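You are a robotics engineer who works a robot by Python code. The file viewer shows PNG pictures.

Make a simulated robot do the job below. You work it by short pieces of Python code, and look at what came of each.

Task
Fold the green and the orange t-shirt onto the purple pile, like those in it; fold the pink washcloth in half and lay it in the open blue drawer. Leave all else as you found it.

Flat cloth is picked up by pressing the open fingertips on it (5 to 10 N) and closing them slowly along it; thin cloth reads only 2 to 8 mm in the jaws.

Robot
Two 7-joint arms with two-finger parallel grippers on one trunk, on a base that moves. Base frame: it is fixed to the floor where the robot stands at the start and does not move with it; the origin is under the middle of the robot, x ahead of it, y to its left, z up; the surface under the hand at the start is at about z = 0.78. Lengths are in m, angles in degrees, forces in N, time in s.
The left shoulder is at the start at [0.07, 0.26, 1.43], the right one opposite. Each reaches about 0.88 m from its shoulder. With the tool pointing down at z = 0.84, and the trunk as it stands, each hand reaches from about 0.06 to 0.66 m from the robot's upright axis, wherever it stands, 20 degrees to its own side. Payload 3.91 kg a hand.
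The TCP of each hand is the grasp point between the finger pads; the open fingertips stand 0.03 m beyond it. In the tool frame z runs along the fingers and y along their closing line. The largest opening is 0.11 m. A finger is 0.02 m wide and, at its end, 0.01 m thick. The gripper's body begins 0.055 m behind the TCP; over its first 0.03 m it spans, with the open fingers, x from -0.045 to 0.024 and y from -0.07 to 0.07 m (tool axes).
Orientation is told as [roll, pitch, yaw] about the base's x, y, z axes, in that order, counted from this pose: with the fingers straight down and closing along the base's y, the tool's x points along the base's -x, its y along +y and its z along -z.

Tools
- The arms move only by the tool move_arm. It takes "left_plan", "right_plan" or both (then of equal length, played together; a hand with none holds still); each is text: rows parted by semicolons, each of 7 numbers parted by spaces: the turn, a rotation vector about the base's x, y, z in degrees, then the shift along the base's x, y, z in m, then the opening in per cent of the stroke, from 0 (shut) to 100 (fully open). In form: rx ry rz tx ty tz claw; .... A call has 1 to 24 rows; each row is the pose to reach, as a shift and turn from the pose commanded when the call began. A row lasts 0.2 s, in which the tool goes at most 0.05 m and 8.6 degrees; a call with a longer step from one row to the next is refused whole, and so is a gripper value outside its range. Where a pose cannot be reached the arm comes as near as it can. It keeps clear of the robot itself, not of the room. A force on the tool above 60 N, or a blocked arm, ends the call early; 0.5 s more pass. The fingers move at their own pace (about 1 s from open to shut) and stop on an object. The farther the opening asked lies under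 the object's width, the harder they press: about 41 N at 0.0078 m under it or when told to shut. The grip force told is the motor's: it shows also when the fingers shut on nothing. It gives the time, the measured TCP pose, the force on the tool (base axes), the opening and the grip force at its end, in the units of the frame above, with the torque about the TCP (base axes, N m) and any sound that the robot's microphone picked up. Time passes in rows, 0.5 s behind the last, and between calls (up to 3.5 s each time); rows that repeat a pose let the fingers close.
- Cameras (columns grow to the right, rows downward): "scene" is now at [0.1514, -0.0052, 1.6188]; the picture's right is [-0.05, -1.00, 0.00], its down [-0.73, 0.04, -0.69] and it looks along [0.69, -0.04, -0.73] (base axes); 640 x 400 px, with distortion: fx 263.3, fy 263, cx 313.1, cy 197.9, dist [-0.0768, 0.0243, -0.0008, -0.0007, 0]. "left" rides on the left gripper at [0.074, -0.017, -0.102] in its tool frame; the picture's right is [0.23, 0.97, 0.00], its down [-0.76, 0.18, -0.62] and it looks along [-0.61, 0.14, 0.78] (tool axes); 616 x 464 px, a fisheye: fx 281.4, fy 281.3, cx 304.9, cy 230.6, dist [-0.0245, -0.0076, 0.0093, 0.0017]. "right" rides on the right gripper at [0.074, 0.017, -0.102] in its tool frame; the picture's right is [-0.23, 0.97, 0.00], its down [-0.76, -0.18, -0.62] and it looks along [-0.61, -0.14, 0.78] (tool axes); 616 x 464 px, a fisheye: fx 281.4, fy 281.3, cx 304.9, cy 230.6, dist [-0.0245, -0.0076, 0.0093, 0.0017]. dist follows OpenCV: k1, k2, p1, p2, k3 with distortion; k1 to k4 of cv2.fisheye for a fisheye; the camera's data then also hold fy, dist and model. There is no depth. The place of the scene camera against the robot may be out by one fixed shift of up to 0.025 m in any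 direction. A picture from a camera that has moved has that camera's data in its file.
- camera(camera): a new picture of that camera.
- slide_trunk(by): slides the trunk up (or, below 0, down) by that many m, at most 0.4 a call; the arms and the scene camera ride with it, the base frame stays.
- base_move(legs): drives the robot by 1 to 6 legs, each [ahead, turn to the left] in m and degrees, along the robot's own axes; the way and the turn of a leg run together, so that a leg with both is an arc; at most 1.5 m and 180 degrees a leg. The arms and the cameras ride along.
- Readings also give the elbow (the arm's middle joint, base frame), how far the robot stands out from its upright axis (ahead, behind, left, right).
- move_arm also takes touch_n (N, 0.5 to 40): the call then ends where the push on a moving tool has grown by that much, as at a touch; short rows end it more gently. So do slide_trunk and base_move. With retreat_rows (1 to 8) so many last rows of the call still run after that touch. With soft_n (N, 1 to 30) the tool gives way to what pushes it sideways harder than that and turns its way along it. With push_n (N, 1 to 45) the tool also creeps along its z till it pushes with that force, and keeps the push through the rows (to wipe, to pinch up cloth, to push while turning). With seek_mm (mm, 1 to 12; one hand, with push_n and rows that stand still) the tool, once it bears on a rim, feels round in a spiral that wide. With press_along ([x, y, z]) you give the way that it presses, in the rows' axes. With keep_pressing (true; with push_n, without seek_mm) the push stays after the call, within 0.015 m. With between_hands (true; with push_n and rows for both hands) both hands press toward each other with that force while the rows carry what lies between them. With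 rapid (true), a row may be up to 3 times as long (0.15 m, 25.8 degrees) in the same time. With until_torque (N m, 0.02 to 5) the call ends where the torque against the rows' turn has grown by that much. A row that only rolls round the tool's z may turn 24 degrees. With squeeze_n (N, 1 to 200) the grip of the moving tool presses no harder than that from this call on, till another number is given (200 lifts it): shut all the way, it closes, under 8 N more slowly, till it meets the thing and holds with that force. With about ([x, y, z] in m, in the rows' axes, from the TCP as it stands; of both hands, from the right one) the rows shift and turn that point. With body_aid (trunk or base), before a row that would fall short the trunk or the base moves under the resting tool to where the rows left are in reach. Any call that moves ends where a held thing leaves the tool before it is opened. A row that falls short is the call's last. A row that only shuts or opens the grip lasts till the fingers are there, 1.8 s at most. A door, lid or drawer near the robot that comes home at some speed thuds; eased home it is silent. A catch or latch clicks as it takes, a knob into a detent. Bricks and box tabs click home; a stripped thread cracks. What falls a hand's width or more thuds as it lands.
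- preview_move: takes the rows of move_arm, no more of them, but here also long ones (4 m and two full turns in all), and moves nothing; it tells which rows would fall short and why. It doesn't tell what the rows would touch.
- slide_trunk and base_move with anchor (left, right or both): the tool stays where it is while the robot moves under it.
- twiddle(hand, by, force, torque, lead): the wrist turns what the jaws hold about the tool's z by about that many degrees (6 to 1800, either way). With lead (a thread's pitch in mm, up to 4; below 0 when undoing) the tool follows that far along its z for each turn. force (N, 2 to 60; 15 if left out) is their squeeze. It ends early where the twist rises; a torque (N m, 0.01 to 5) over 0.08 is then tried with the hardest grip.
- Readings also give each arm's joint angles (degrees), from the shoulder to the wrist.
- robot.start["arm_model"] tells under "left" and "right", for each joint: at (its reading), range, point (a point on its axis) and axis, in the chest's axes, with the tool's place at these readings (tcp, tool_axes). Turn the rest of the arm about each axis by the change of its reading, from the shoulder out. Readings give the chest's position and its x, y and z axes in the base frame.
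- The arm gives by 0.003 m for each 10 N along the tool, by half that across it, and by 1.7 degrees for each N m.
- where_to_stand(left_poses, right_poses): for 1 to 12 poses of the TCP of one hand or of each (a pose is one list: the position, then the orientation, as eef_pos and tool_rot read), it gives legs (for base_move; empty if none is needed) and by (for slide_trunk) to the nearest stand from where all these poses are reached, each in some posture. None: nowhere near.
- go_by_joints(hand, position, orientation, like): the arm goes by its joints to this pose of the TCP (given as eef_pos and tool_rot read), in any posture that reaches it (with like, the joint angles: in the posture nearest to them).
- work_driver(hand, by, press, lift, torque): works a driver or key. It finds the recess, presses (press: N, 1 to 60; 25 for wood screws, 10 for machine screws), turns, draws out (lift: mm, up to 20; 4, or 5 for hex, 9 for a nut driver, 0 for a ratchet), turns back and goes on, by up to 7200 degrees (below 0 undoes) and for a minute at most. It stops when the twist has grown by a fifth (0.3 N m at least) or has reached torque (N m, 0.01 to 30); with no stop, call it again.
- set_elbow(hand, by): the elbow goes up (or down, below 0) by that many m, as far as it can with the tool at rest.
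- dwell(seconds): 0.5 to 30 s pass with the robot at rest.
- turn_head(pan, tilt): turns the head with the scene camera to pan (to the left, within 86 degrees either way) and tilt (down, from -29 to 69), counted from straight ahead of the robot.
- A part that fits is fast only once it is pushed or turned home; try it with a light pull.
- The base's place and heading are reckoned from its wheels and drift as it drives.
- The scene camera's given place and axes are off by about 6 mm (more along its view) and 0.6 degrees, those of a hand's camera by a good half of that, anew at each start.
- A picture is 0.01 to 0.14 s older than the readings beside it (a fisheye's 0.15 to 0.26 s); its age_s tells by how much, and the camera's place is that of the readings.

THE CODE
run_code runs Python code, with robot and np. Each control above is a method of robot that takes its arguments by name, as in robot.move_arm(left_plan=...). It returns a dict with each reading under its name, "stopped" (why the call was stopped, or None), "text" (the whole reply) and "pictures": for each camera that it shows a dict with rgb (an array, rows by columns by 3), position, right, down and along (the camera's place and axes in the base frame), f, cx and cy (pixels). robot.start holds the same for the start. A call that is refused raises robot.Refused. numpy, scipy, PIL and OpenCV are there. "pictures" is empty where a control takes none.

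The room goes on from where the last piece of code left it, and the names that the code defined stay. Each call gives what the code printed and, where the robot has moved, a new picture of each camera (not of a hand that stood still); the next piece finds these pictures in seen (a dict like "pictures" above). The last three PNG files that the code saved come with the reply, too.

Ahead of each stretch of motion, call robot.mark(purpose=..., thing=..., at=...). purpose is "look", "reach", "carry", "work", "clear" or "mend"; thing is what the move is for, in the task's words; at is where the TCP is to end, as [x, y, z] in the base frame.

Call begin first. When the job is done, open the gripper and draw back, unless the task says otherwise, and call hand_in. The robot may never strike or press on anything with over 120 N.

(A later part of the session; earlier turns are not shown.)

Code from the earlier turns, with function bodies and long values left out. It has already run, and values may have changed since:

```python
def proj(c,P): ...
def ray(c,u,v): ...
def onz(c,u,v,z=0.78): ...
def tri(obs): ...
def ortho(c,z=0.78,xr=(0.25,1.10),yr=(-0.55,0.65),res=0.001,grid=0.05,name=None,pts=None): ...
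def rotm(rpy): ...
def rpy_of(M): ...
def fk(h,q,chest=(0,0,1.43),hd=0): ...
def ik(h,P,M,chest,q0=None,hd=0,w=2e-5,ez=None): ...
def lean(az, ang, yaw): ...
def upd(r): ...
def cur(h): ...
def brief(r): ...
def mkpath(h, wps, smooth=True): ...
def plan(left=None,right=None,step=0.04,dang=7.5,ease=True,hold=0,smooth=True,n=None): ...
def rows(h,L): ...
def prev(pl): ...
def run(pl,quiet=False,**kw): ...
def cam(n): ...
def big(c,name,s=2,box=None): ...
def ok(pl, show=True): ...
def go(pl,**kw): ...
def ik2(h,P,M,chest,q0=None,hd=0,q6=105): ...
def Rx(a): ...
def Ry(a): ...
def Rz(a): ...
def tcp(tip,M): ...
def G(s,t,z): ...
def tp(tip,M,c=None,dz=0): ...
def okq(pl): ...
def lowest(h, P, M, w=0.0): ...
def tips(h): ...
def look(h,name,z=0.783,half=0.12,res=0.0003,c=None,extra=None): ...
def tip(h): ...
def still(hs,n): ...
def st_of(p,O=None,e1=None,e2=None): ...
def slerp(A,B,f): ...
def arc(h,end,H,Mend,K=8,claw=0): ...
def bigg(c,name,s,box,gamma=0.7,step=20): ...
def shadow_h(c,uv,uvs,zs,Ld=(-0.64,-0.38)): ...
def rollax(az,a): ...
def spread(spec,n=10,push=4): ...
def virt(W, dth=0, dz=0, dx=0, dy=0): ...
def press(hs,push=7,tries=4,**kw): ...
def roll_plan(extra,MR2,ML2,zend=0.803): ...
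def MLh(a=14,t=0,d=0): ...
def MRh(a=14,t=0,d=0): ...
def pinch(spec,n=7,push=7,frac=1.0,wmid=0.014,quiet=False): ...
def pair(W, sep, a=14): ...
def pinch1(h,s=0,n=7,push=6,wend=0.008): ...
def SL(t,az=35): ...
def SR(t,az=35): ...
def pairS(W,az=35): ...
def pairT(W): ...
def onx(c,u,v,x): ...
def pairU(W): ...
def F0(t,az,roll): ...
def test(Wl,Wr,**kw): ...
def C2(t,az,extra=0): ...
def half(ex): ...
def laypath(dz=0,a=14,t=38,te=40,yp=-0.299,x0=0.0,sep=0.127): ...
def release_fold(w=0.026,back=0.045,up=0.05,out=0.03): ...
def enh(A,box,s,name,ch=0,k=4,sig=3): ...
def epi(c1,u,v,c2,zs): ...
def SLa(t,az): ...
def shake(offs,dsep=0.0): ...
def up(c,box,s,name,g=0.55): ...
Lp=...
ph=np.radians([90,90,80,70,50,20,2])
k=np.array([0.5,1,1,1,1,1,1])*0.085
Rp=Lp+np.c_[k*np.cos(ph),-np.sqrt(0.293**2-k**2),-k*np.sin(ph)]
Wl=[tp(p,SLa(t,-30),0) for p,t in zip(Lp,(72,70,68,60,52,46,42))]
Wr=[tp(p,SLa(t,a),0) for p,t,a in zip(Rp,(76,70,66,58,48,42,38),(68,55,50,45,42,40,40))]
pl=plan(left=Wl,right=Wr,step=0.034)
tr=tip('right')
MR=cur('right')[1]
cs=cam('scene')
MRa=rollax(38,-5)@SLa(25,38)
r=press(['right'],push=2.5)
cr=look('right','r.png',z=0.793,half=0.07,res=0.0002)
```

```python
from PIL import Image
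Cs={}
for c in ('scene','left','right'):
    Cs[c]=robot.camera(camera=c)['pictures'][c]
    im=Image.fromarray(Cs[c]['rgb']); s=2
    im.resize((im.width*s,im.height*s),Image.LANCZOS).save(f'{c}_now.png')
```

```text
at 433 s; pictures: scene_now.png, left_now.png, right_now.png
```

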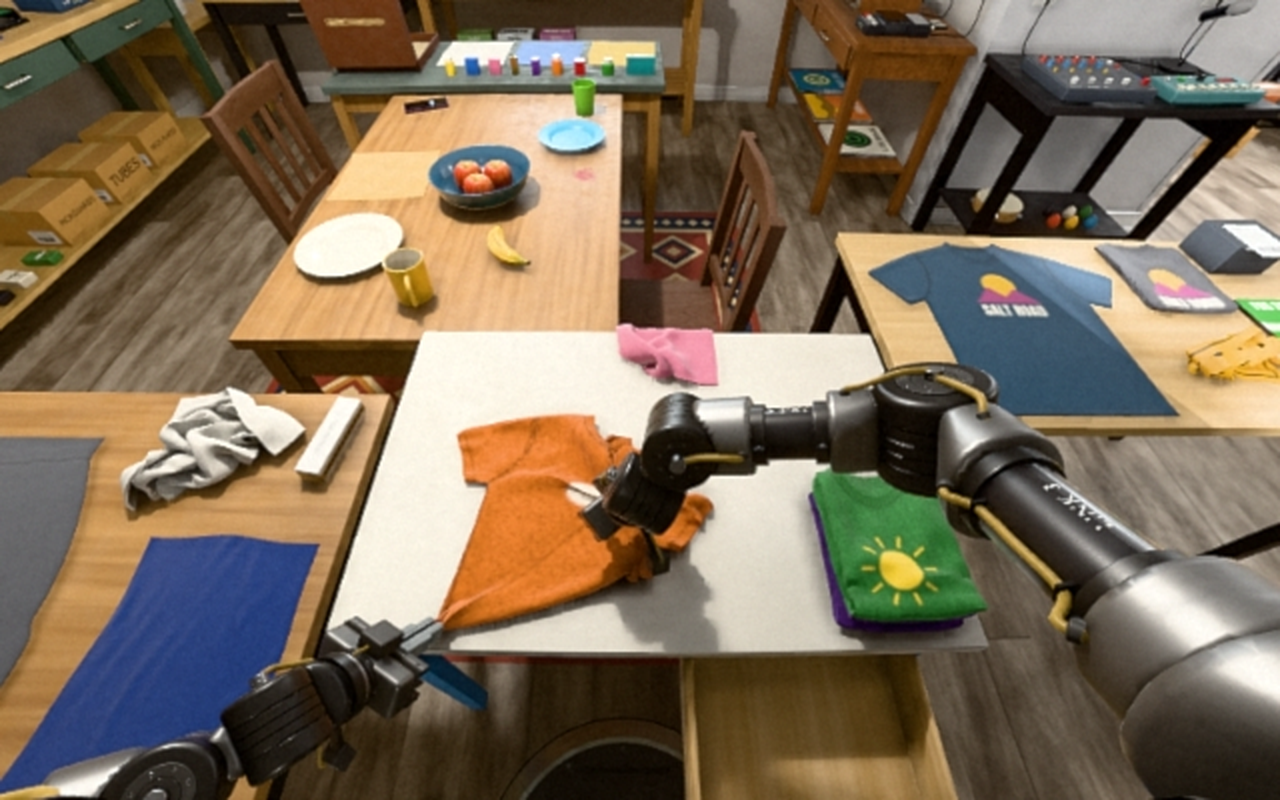

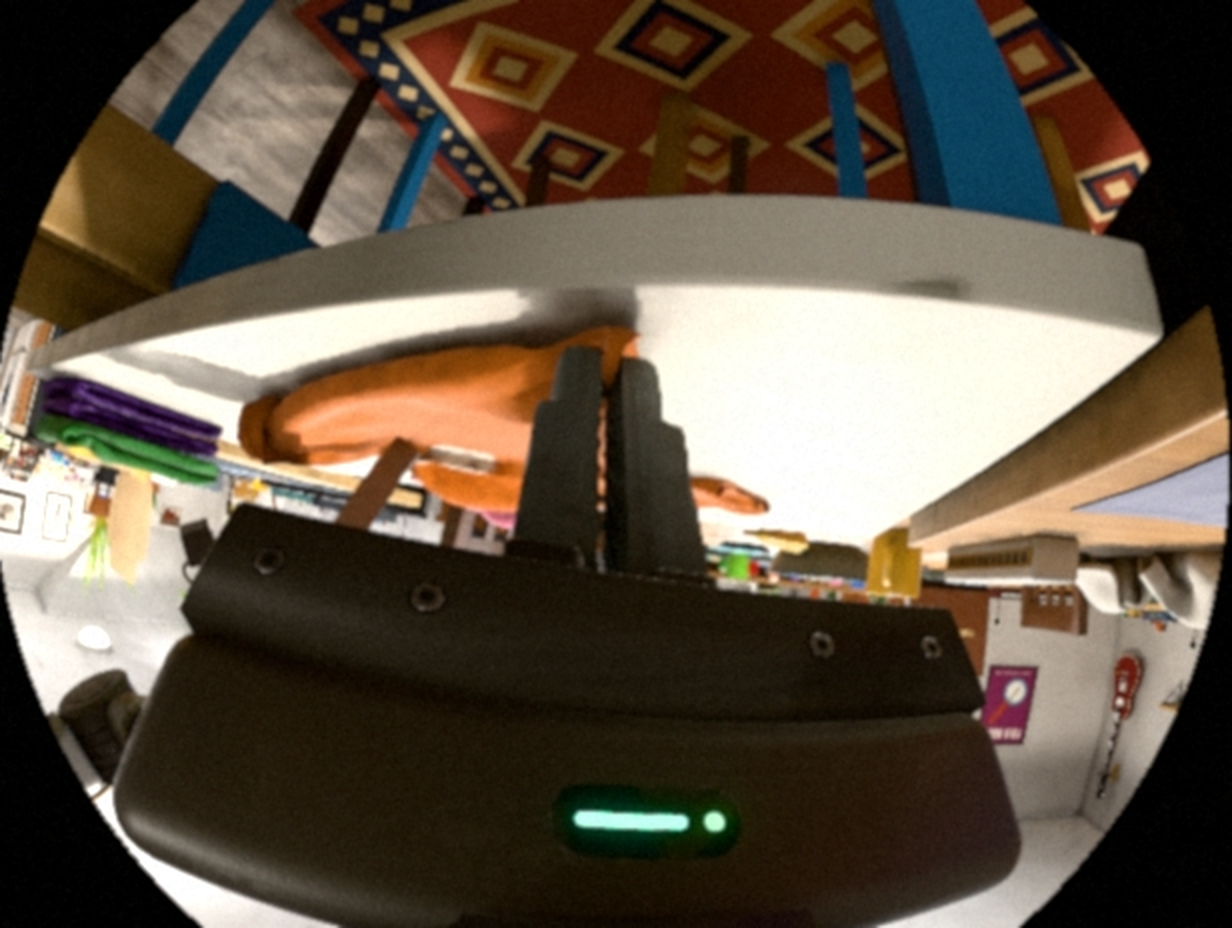

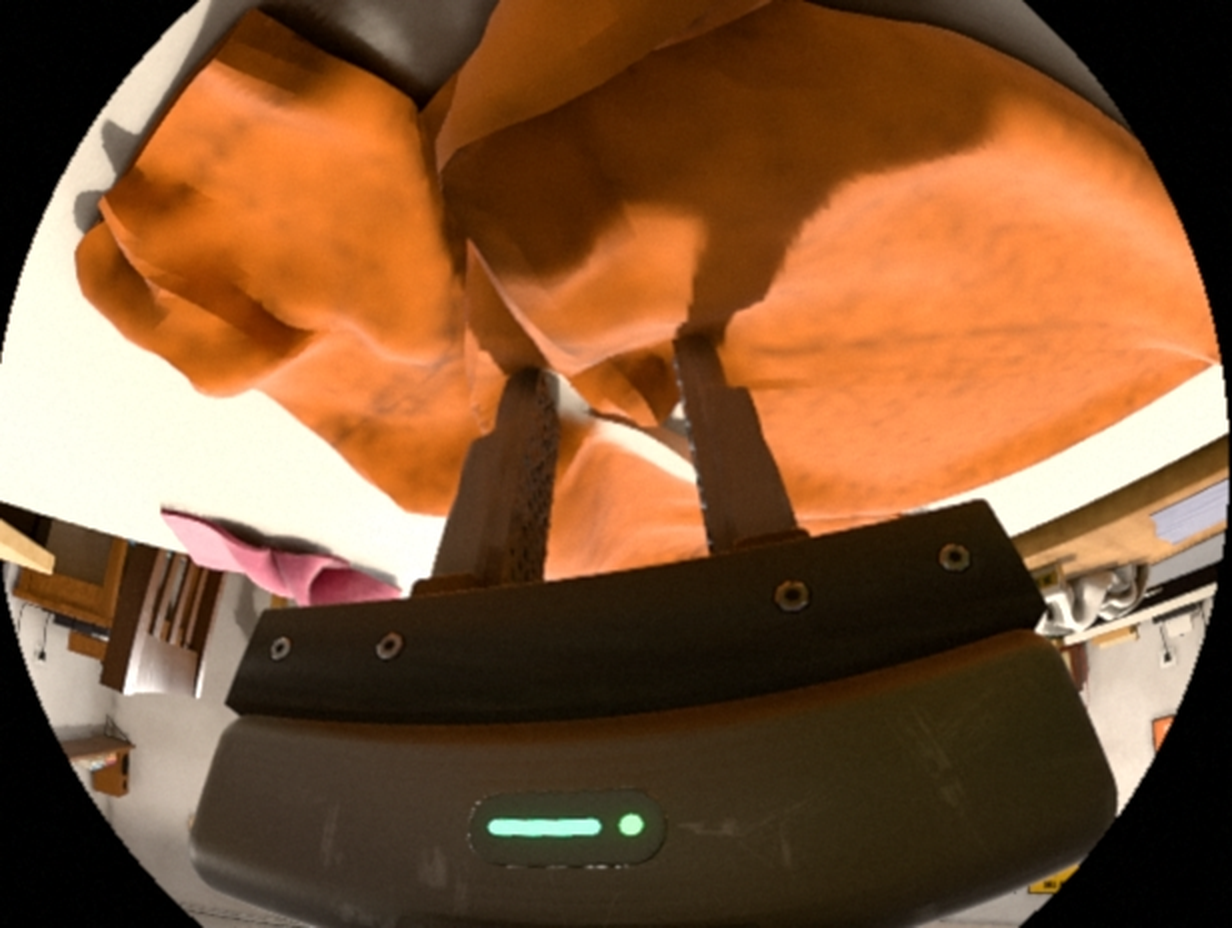

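```python
robot.mark(purpose='mend',thing='orange t-shirt hem corner',at=list(cur('right')[0]+[0,0,0.05]))
r=pinch({'right':1},push=2,n=5)
p,M=cur('right')
r=go(plan(right=[(p+[-0.005,-0.003,0.02],M,0),(p+[-0.02,-0.015,0.06],M,0)],step=0.025))
```

```text
t 434.7 stopped: None
  left [0.4474, 0.3307, 0.8192] [0.0, -41.9, -30.1] F [-0.2, -0.3, -0.1] w 0.0034 gf 8.6 q [-7.4, 57.8, -62.6, 127.2, 20.6, -40.4, 33.4] el [0.215, 0.65, 1.079]
  right [0.6147, 0.1002, 0.8171] [-5.4, -25.0, 40.2] F [0.0, -0.5, 0.3] w 0.0047 gf 6.0 q [62.0, 5.5, -101.7, 88.9, -52.8, -46.3, 118.1] el [0.534, -0.193, 1.12]
  > right joints allow a turn about the tool's z of: [190.0, -320.0]
  chest [0.1411, 0.0869, 1.3039] base [0.1431, 0.0862, -1.7]
t 435.9 stopped: None
  left [0.4474, 0.3306, 0.8192] [0.0, -42.0, -30.1] F [-0.2, -0.4, 0.0] w 0.0034 gf 8.9 q [-7.4, 57.8, -62.6, 127.2, 20.6, -40.4, 33.4] el [0.215, 0.65, 1.079]
  right [0.5953, 0.0846, 0.8771] [-5.4, -25.1, 40.2] F [-0.3, -0.1, -0.9] w 0.0047 gf 5.6 q [66.4, 7.2, -97.3, 101.7, -69.2, -47.5, 134.4] el [0.547, -0.205, 1.148]
  > right joints allow a turn about the tool's z of: [40.0, -330.0]
  chest [0.1411, 0.0867, 1.3038] base [0.1431, 0.0862, -1.7]
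at 436 s; pictures: scene, right
```

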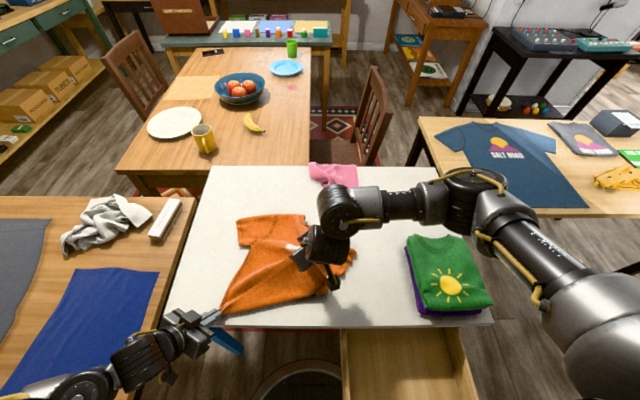

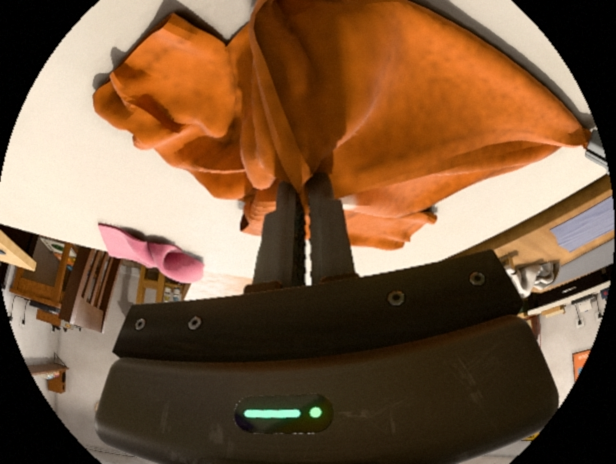

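```python
up(cam('right'),(60,0,616,320),2.3,'r_up.png',g=0.7)
up(cam('left'),(60,100,460,320),3,'l_up.png',g=0.7)
bigg(cam('scene'),'s.png',5,(190,190,400,340))
```

```text
at 436 s; pictures: r_up.png, l_up.png, s.png
```

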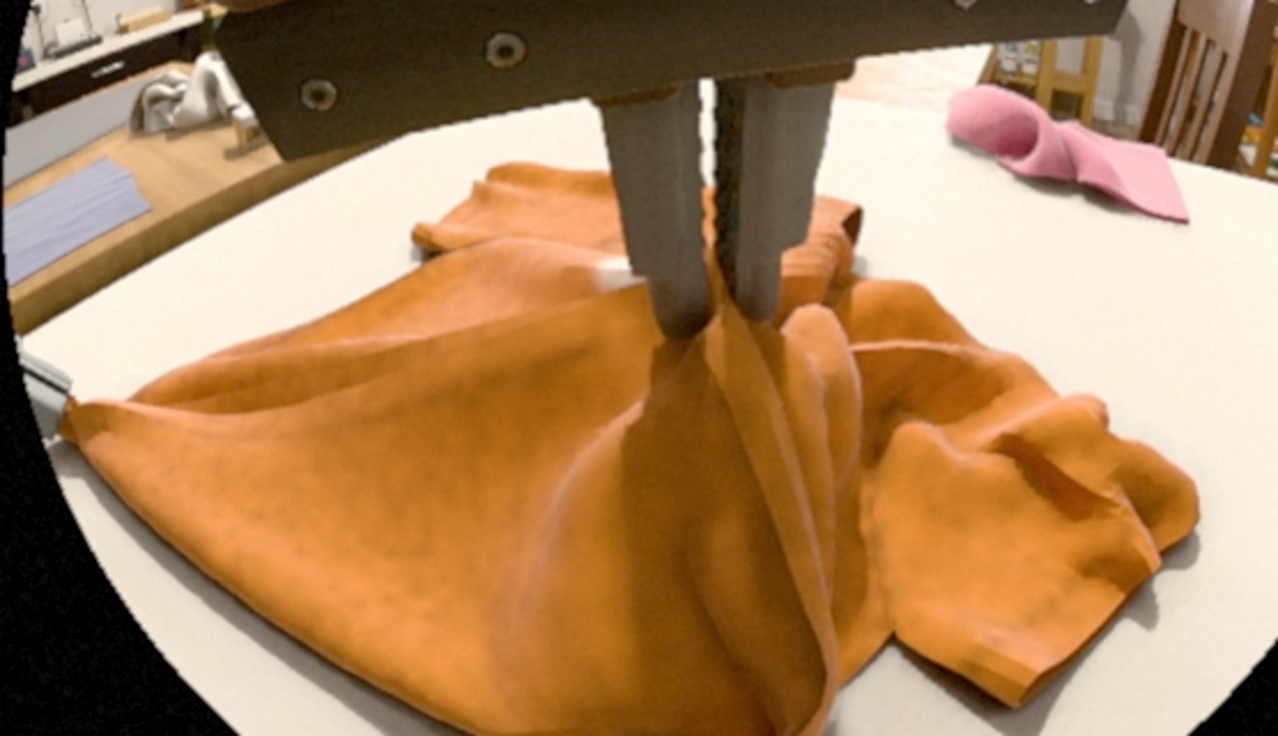

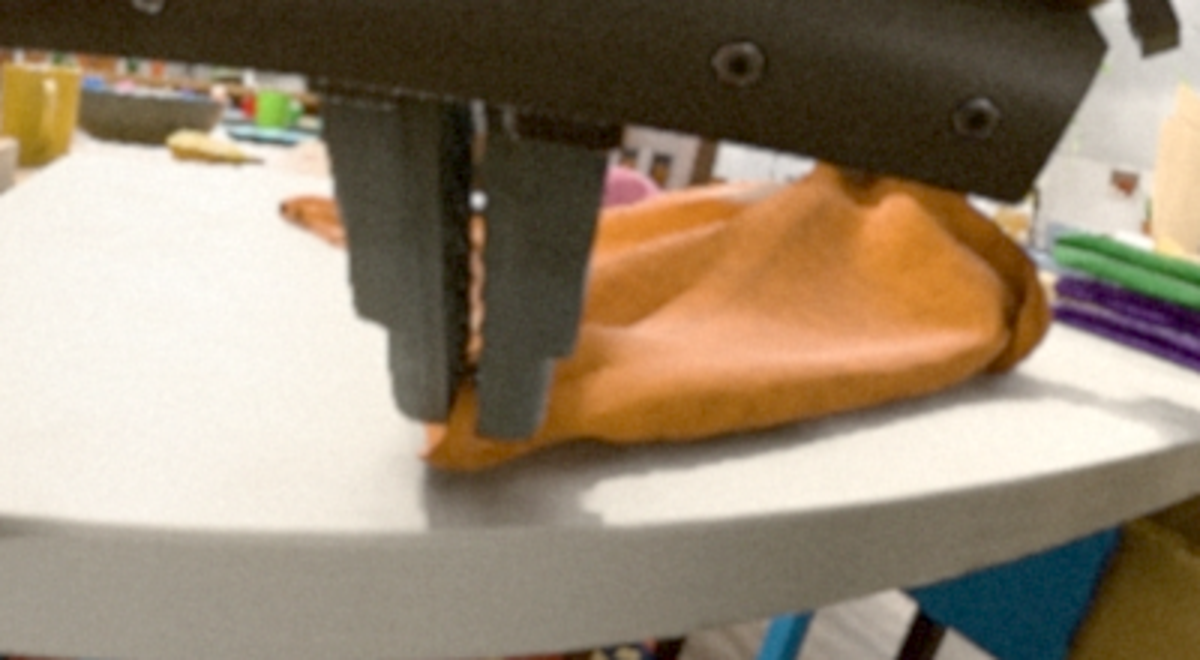

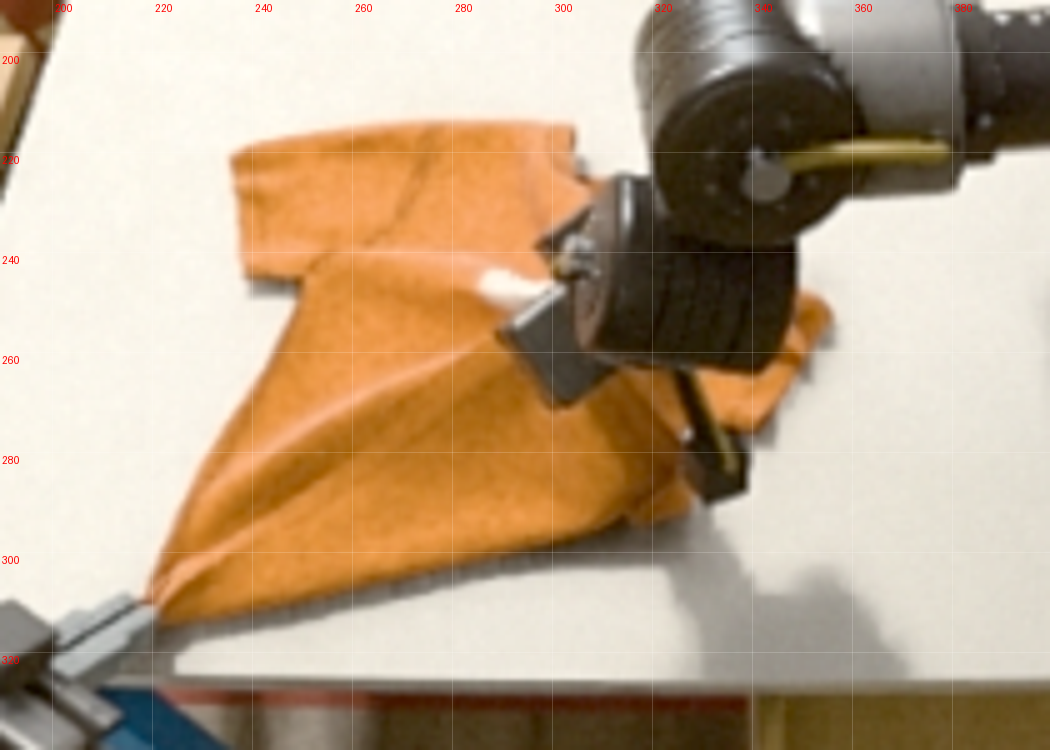

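```python
print(tip('left'),tip('right'))
Wl=[tp([0.50,0.31,0.86],SL(48,29),0),tp([0.58,0.302,1.0],SL(58,28),0),tp([0.67,0.30,1.14],SL(68,27),0),tp([0.71,0.30,1.24],SL(72,27),0)]
Wr=[tp([0.585,0.055,0.92],SR(42,34),0),tp([0.60,0.03,1.02],SR(56,30),0),tp([0.67,0.022,1.14],SR(68,27),0),tp([0.71,0.02,1.24],SR(72,27),0)]
pl=plan(left=Wl,right=Wr,step=0.04)
ok(pl)
print([round(float(np.linalg.norm(a[0]+0.03*a[1][:,2]-b[0]-0.03*b[1][:,2])),3) for a,b in zip(pl['left'],pl['right'])])
```

```text
[0.465 0.321 0.797] [0.607 0.091 0.85 ]
preview(14 rows): left hand would fall short: row 7, 8, 9, 10, 11, 12, 13, 14 (row 7: joint 4 at its end (1 is at the shoulder); short by 0.03 m and 2.0 degrees; another posture of the arm reaches the last pose; with body_aid the robot looks for a place from which the rows are in reach)
[0.275, 0.275, 0.275, 0.275, 0.274, 0.273, 0.274, 0.275, 0.276, 0.277, 0.278, 0.279, 0.28, 0.28]
at 436 s; pictures: scene
```

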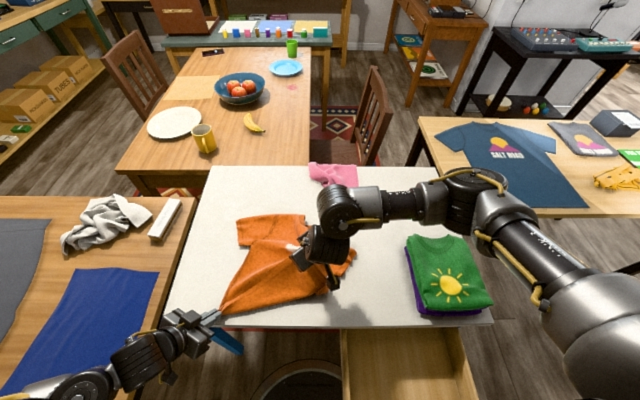

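```python
def hangW(xs,az=27):
    Wl=[tp([xs[0],0.315,0.86],SL(46,29),0),tp([xs[1],0.305,1.0],SL(56,28),0),tp([xs[2],0.30,1.14],SL(66,az),0),tp([xs[3],0.30,1.24],SL(72,az),0)]
    Wr=[tp([0.605,0.055,0.92],SR(42,34),0),tp([xs[1]+0.005,0.03,1.02],SR(56,30),0),tp([xs[2],0.022,1.14],SR(66,az),0),tp([xs[3],0.02,1.24],SR(72,az),0)]
    return Wl,Wr
for xs in ([0.52,0.62,0.70,0.73],[0.53,0.64,0.72,0.75]):
    for az in (27,33):
        Wl,Wr=hangW(xs,az); print(xs,az); test(Wl,Wr)
```

```text
[0.52, 0.62, 0.7, 0.73] 27
preview(13 rows): every row is in reach
[0.52, 0.62, 0.7, 0.73] 33
preview(13 rows): every row is in reach
[0.53, 0.64, 0.72, 0.75] 27
preview(13 rows): every row is in reach
[0.53, 0.64, 0.72, 0.75] 33
preview(13 rows): every row is in reach
at 436 s; pictures: scene
```

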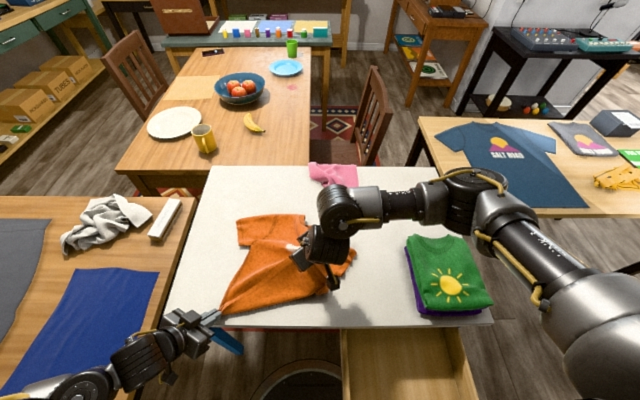

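```python
Wl,Wr=hangW([0.52,0.62,0.70,0.73],27)
robot.mark(purpose='carry',thing='orange t-shirt',at=list(Wr[-1][0]))
r=go(plan(left=Wl,right=Wr,step=0.035))
big(cam('scene'),'s.png',3,(120,40,520,340))
```

```text
t 439.8 stopped: None
  left [0.705, 0.3128, 1.2491] [0.8, -72.0, -27.5] F [-0.4, 0.1, -0.1] w 0.0034 gf 8.7 q [74.3, 61.3, -56.0, 135.2, -51.0, -38.5, 117.2] el [0.431, 0.657, 1.266]
  right [0.7047, 0.0072, 1.2484] [-1.2, -72.0, 28.2] F [-1.1, -0.2, -0.4] w 0.0047 gf 5.2 q [93.5, 30.3, -78.9, 129.0, -62.3, -55.0, 142.3] el [0.537, -0.352, 1.331]
  > left joints allow a turn about the tool's z of: [290.0, -50.0]
  > right joints allow a turn about the tool's z of: [30.0, -310.0]
  chest [0.1414, 0.0866, 1.3046] base [0.1431, 0.0862, -1.7]
at 440 s; pictures: scene, right, left, s.png
```

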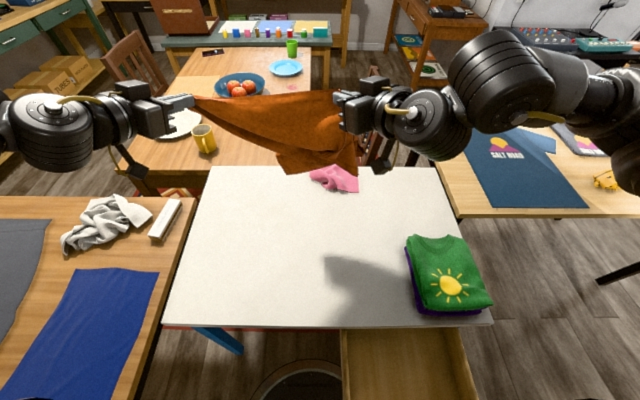

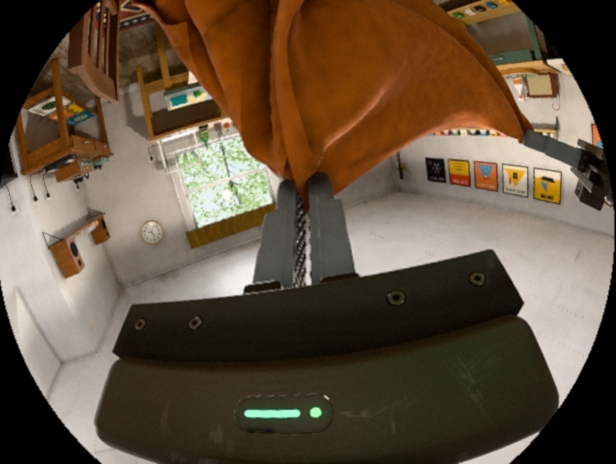

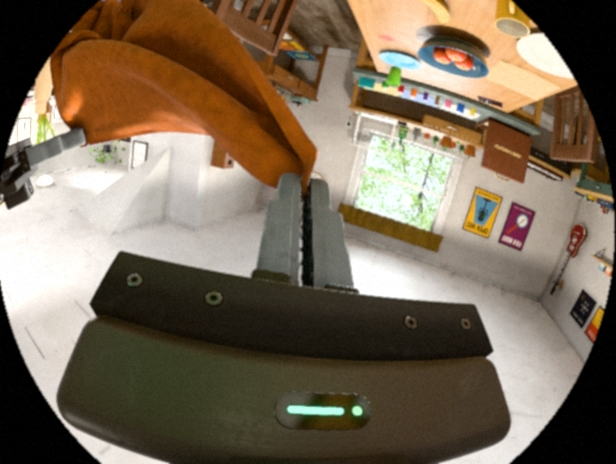

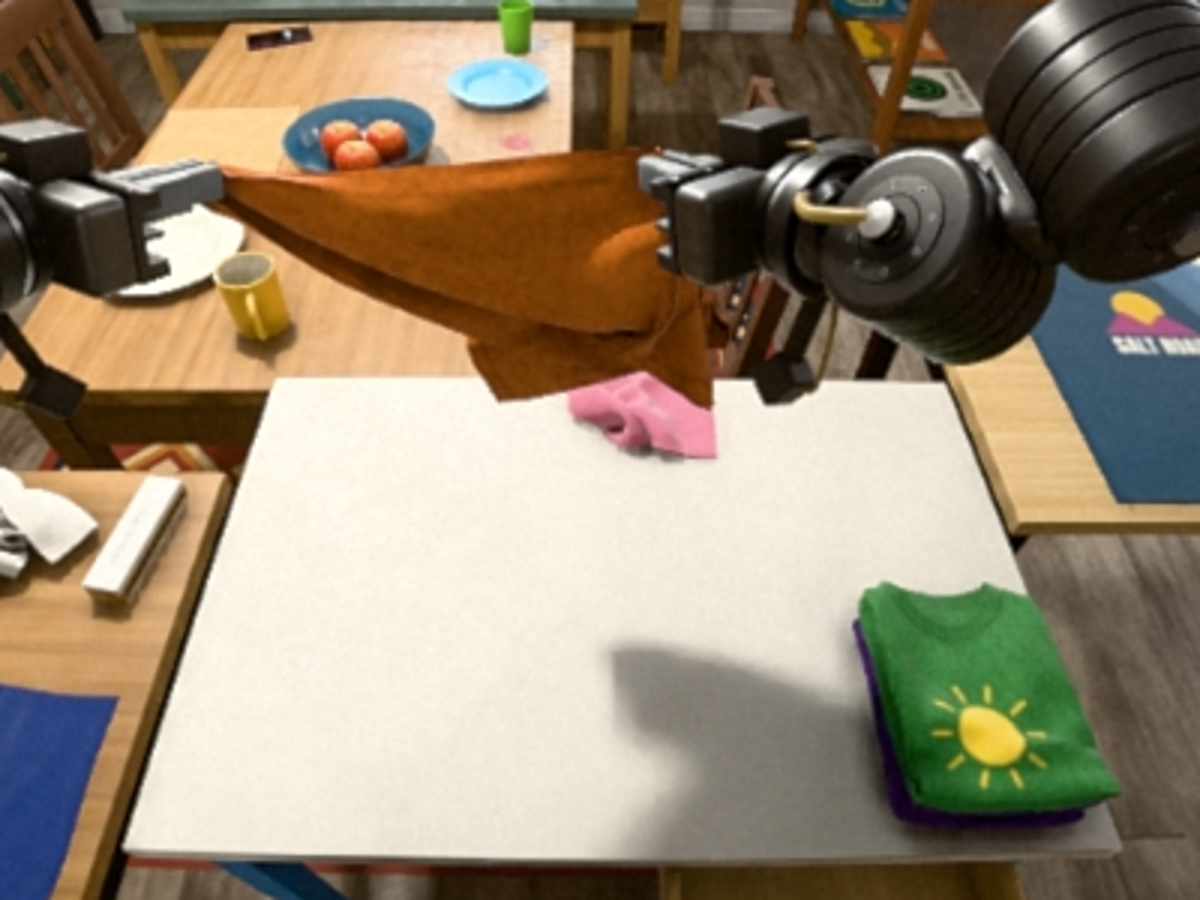

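```python
Cr=cam('right');Cl=cam('left');Cs=cam('scene')
up(Cr,(100,0,580,260),2.7,'r_up.png',g=0.6)
up(Cl,(20,0,380,240),3.3,'l_up.png',g=0.6)
bigg(Cs,'s.png',6,(180,70,390,200),gamma=0.55)
```

```text
at 442 s; pictures: r_up.png, l_up.png, s.png
```

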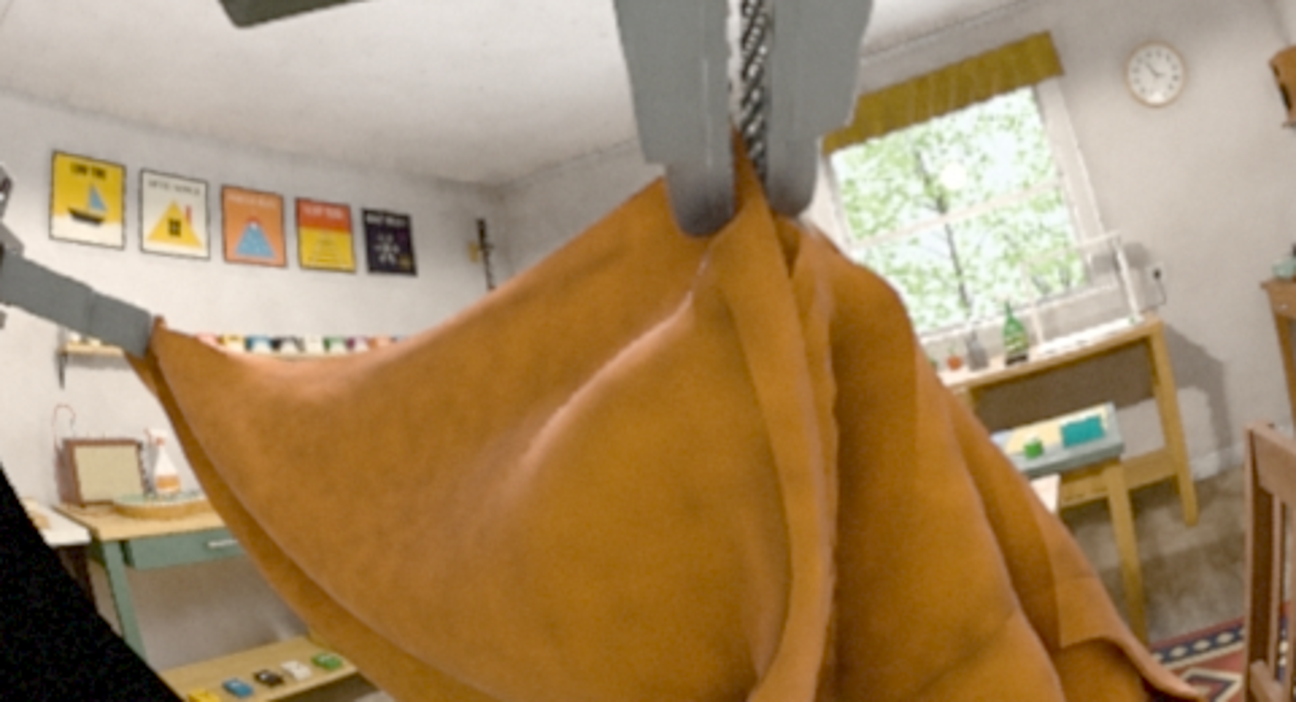

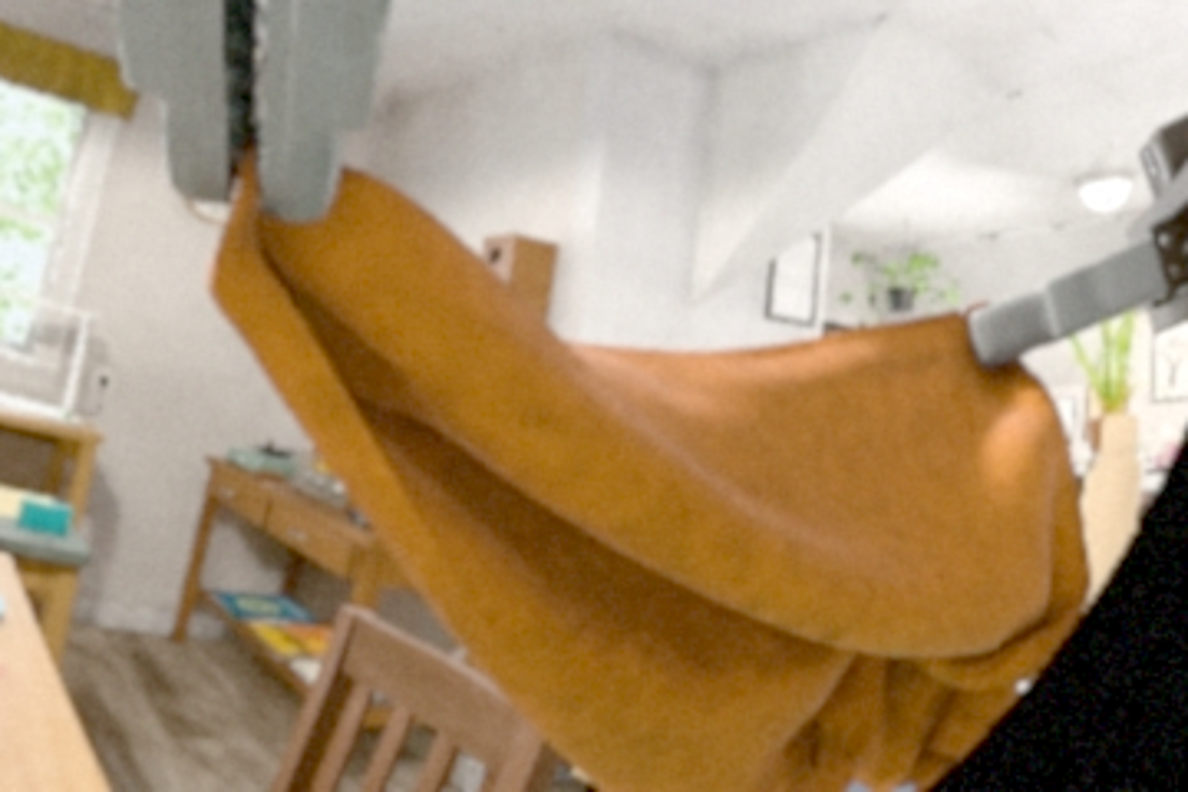

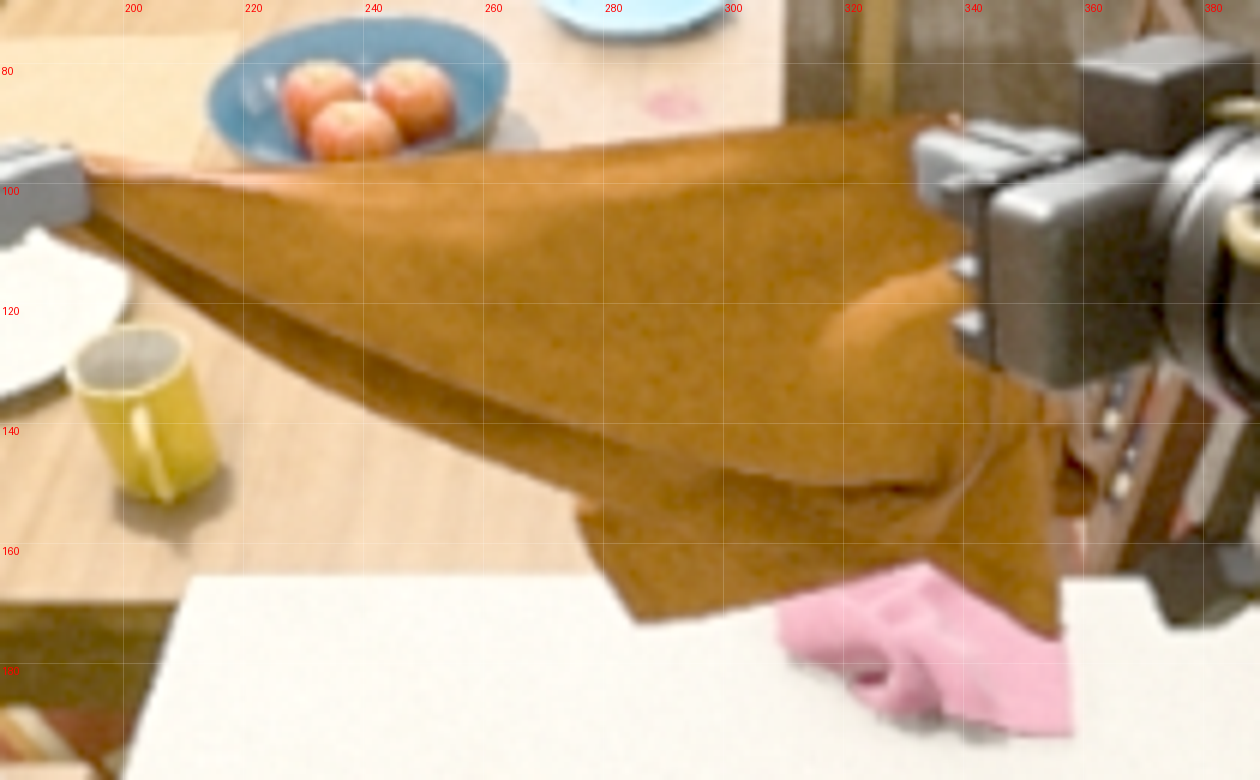

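```python
Wl=[tp([0.735,0.255,1.28],SL(76,27),0),tp([0.735,0.21,1.31],SL(80,27),0)]
for az in (45,55,65):
    Wr=[tp([0.725,0.025,1.14],SR(72,(27+az)/2),0),tp([0.72,0.095,1.06],SR(72,az),0)]
    print(az); test(Wl,Wr)
```

```text
45
preview(6 rows): every row is in reach
55
preview(6 rows): every row is in reach
65
preview(7 rows): every row is in reach
at 442 s; pictures: scene
```

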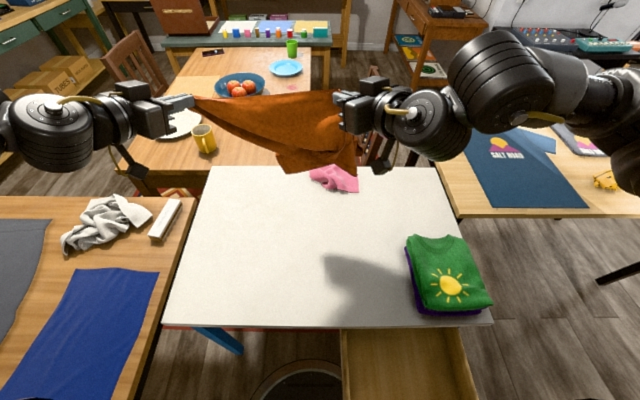

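```python
Wr=[tp([0.725,0.025,1.14],SR(72,43),0),tp([0.72,0.095,1.06],SR(72,60),0)]
robot.mark(purpose='mend',thing='orange t-shirt',at=list(Wr[-1][0]))
r=go(plan(left=Wl,right=Wr,step=0.035))
Cr=cam('right');Cl=cam('left');Cs=cam('scene')
up(Cr,(60,0,600,300),2.4,'r_up.png',g=0.6)
bigg(Cs,'s.png',4,(160,20,420,260),gamma=0.55)
```

```text
t 443.8 stopped: None
  left [0.7085, 0.223, 1.3152] [0.0, -79.6, -27.3] F [-0.2, -0.1, -0.3] w 0.0034 gf 8.3 q [88.1, 44.5, -60.5, 135.3, -65.1, -49.6, 135.6] el [0.517, 0.58, 1.309]
  right [0.7056, 0.0705, 1.0695] [0.7, -72.0, 59.5] F [-0.6, -0.8, -0.1] w 0.0047 gf 5.6 q [59.1, 33.0, -75.6, 107.8, -17.2, -16.8, 68.4] el [0.486, -0.366, 1.139]
  > left joints allow a turn about the tool's z of: [300.0, -30.0]
  > right joints allow a turn about the tool's z of: [110.0, -260.0]
  chest [0.1413, 0.0865, 1.3034] base [0.1431, 0.0862, -1.7]
at 444 s; pictures: scene, right, left, r_up.png, s.png
```

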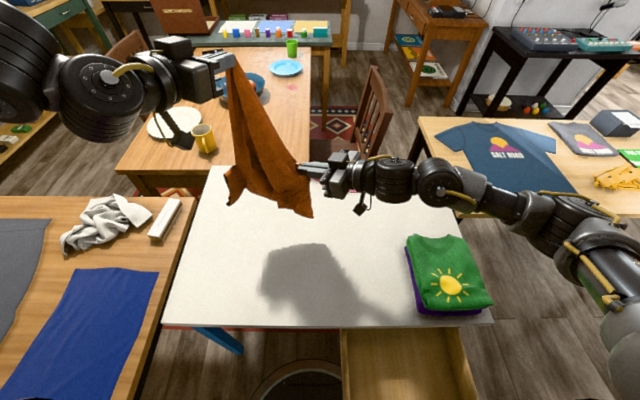

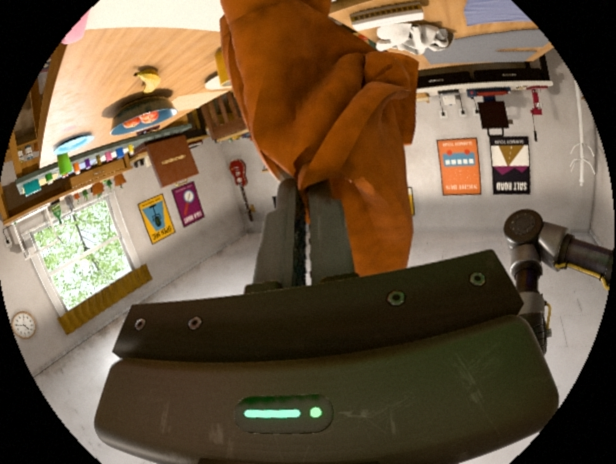

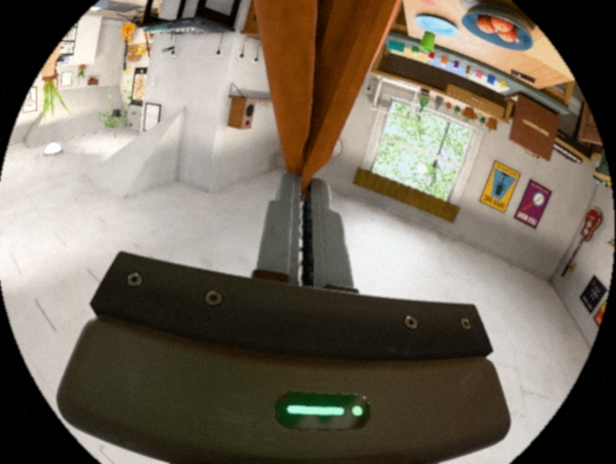

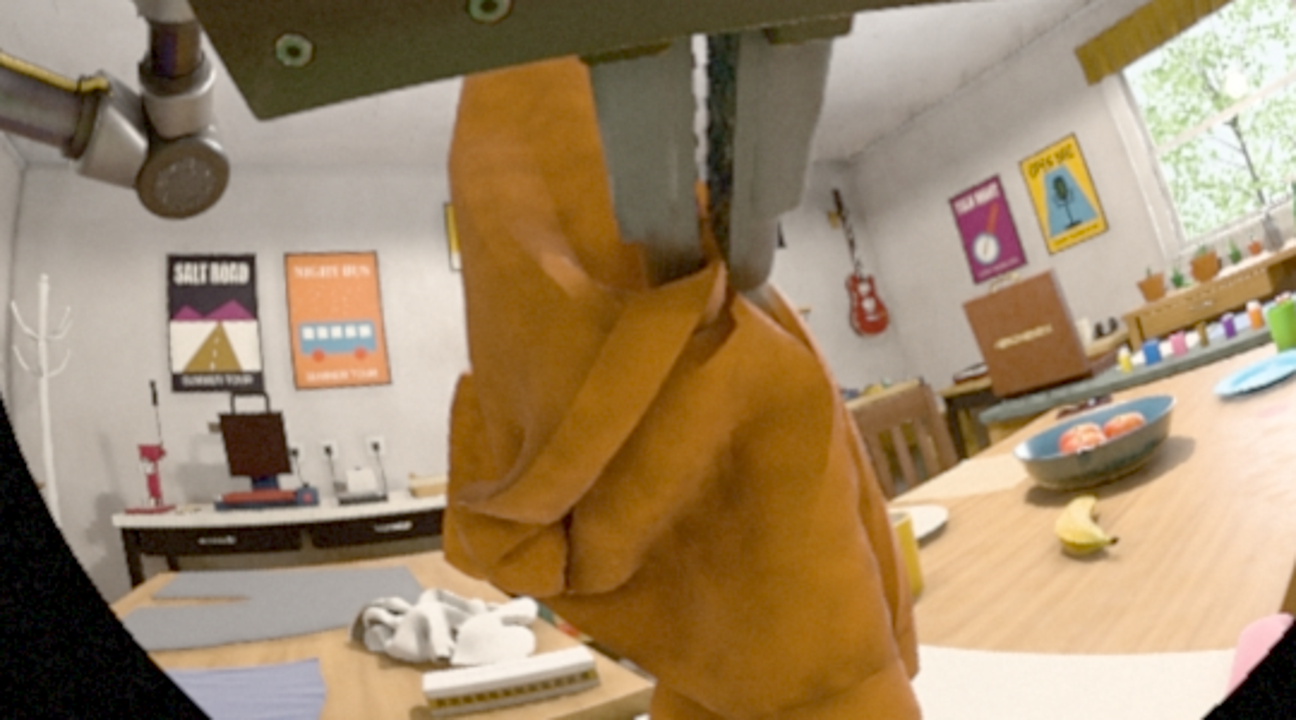

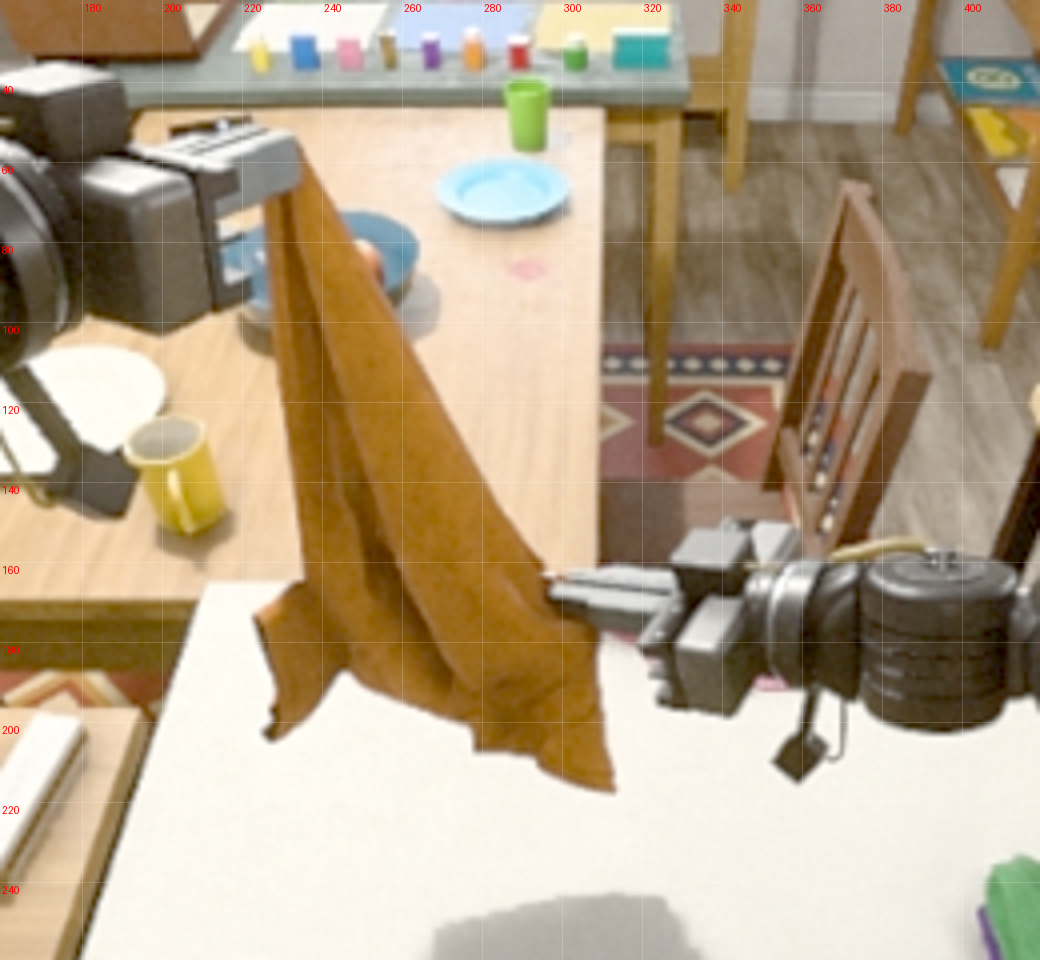

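```python
p,M=cur('right')
robot.mark(purpose='mend',thing='orange t-shirt',at=list(p))
r=run({'right':[(p,M,20),(p,M,40),(p,M,55),(p,M,55)]})
Cr=cam('right');Cl=cam('left');Cs=cam('scene')
up(Cr,(60,0,600,300),2.4,'r_up.png',g=0.6)
bigg(Cs,'s.png',4,(160,20,420,290),gamma=0.55)
```

```text
t 445.9 stopped: None
  left [0.7084, 0.2234, 1.3151] [0.1, -79.6, -27.5] F [-0.2, 0.3, -0.5] w 0.0034 gf 8.5 q [88.1, 44.6, -60.5, 135.3, -65.1, -49.6, 135.6] el [0.517, 0.581, 1.309]
  right [0.7054, 0.0703, 1.0695] [0.8, -71.9, 59.3] F [-0.6, -0.8, -0.2] w 0.0606 gf 0.1 q [59.1, 33.0, -75.6, 107.9, -17.3, -16.9, 68.5] el [0.486, -0.367, 1.139]
  > right joints allow a turn about the tool's z of: [110.0, -260.0]
  chest [0.1413, 0.0866, 1.3033] base [0.1431, 0.0862, -1.7]
at 446 s; pictures: scene, right, r_up.png, s.png
```

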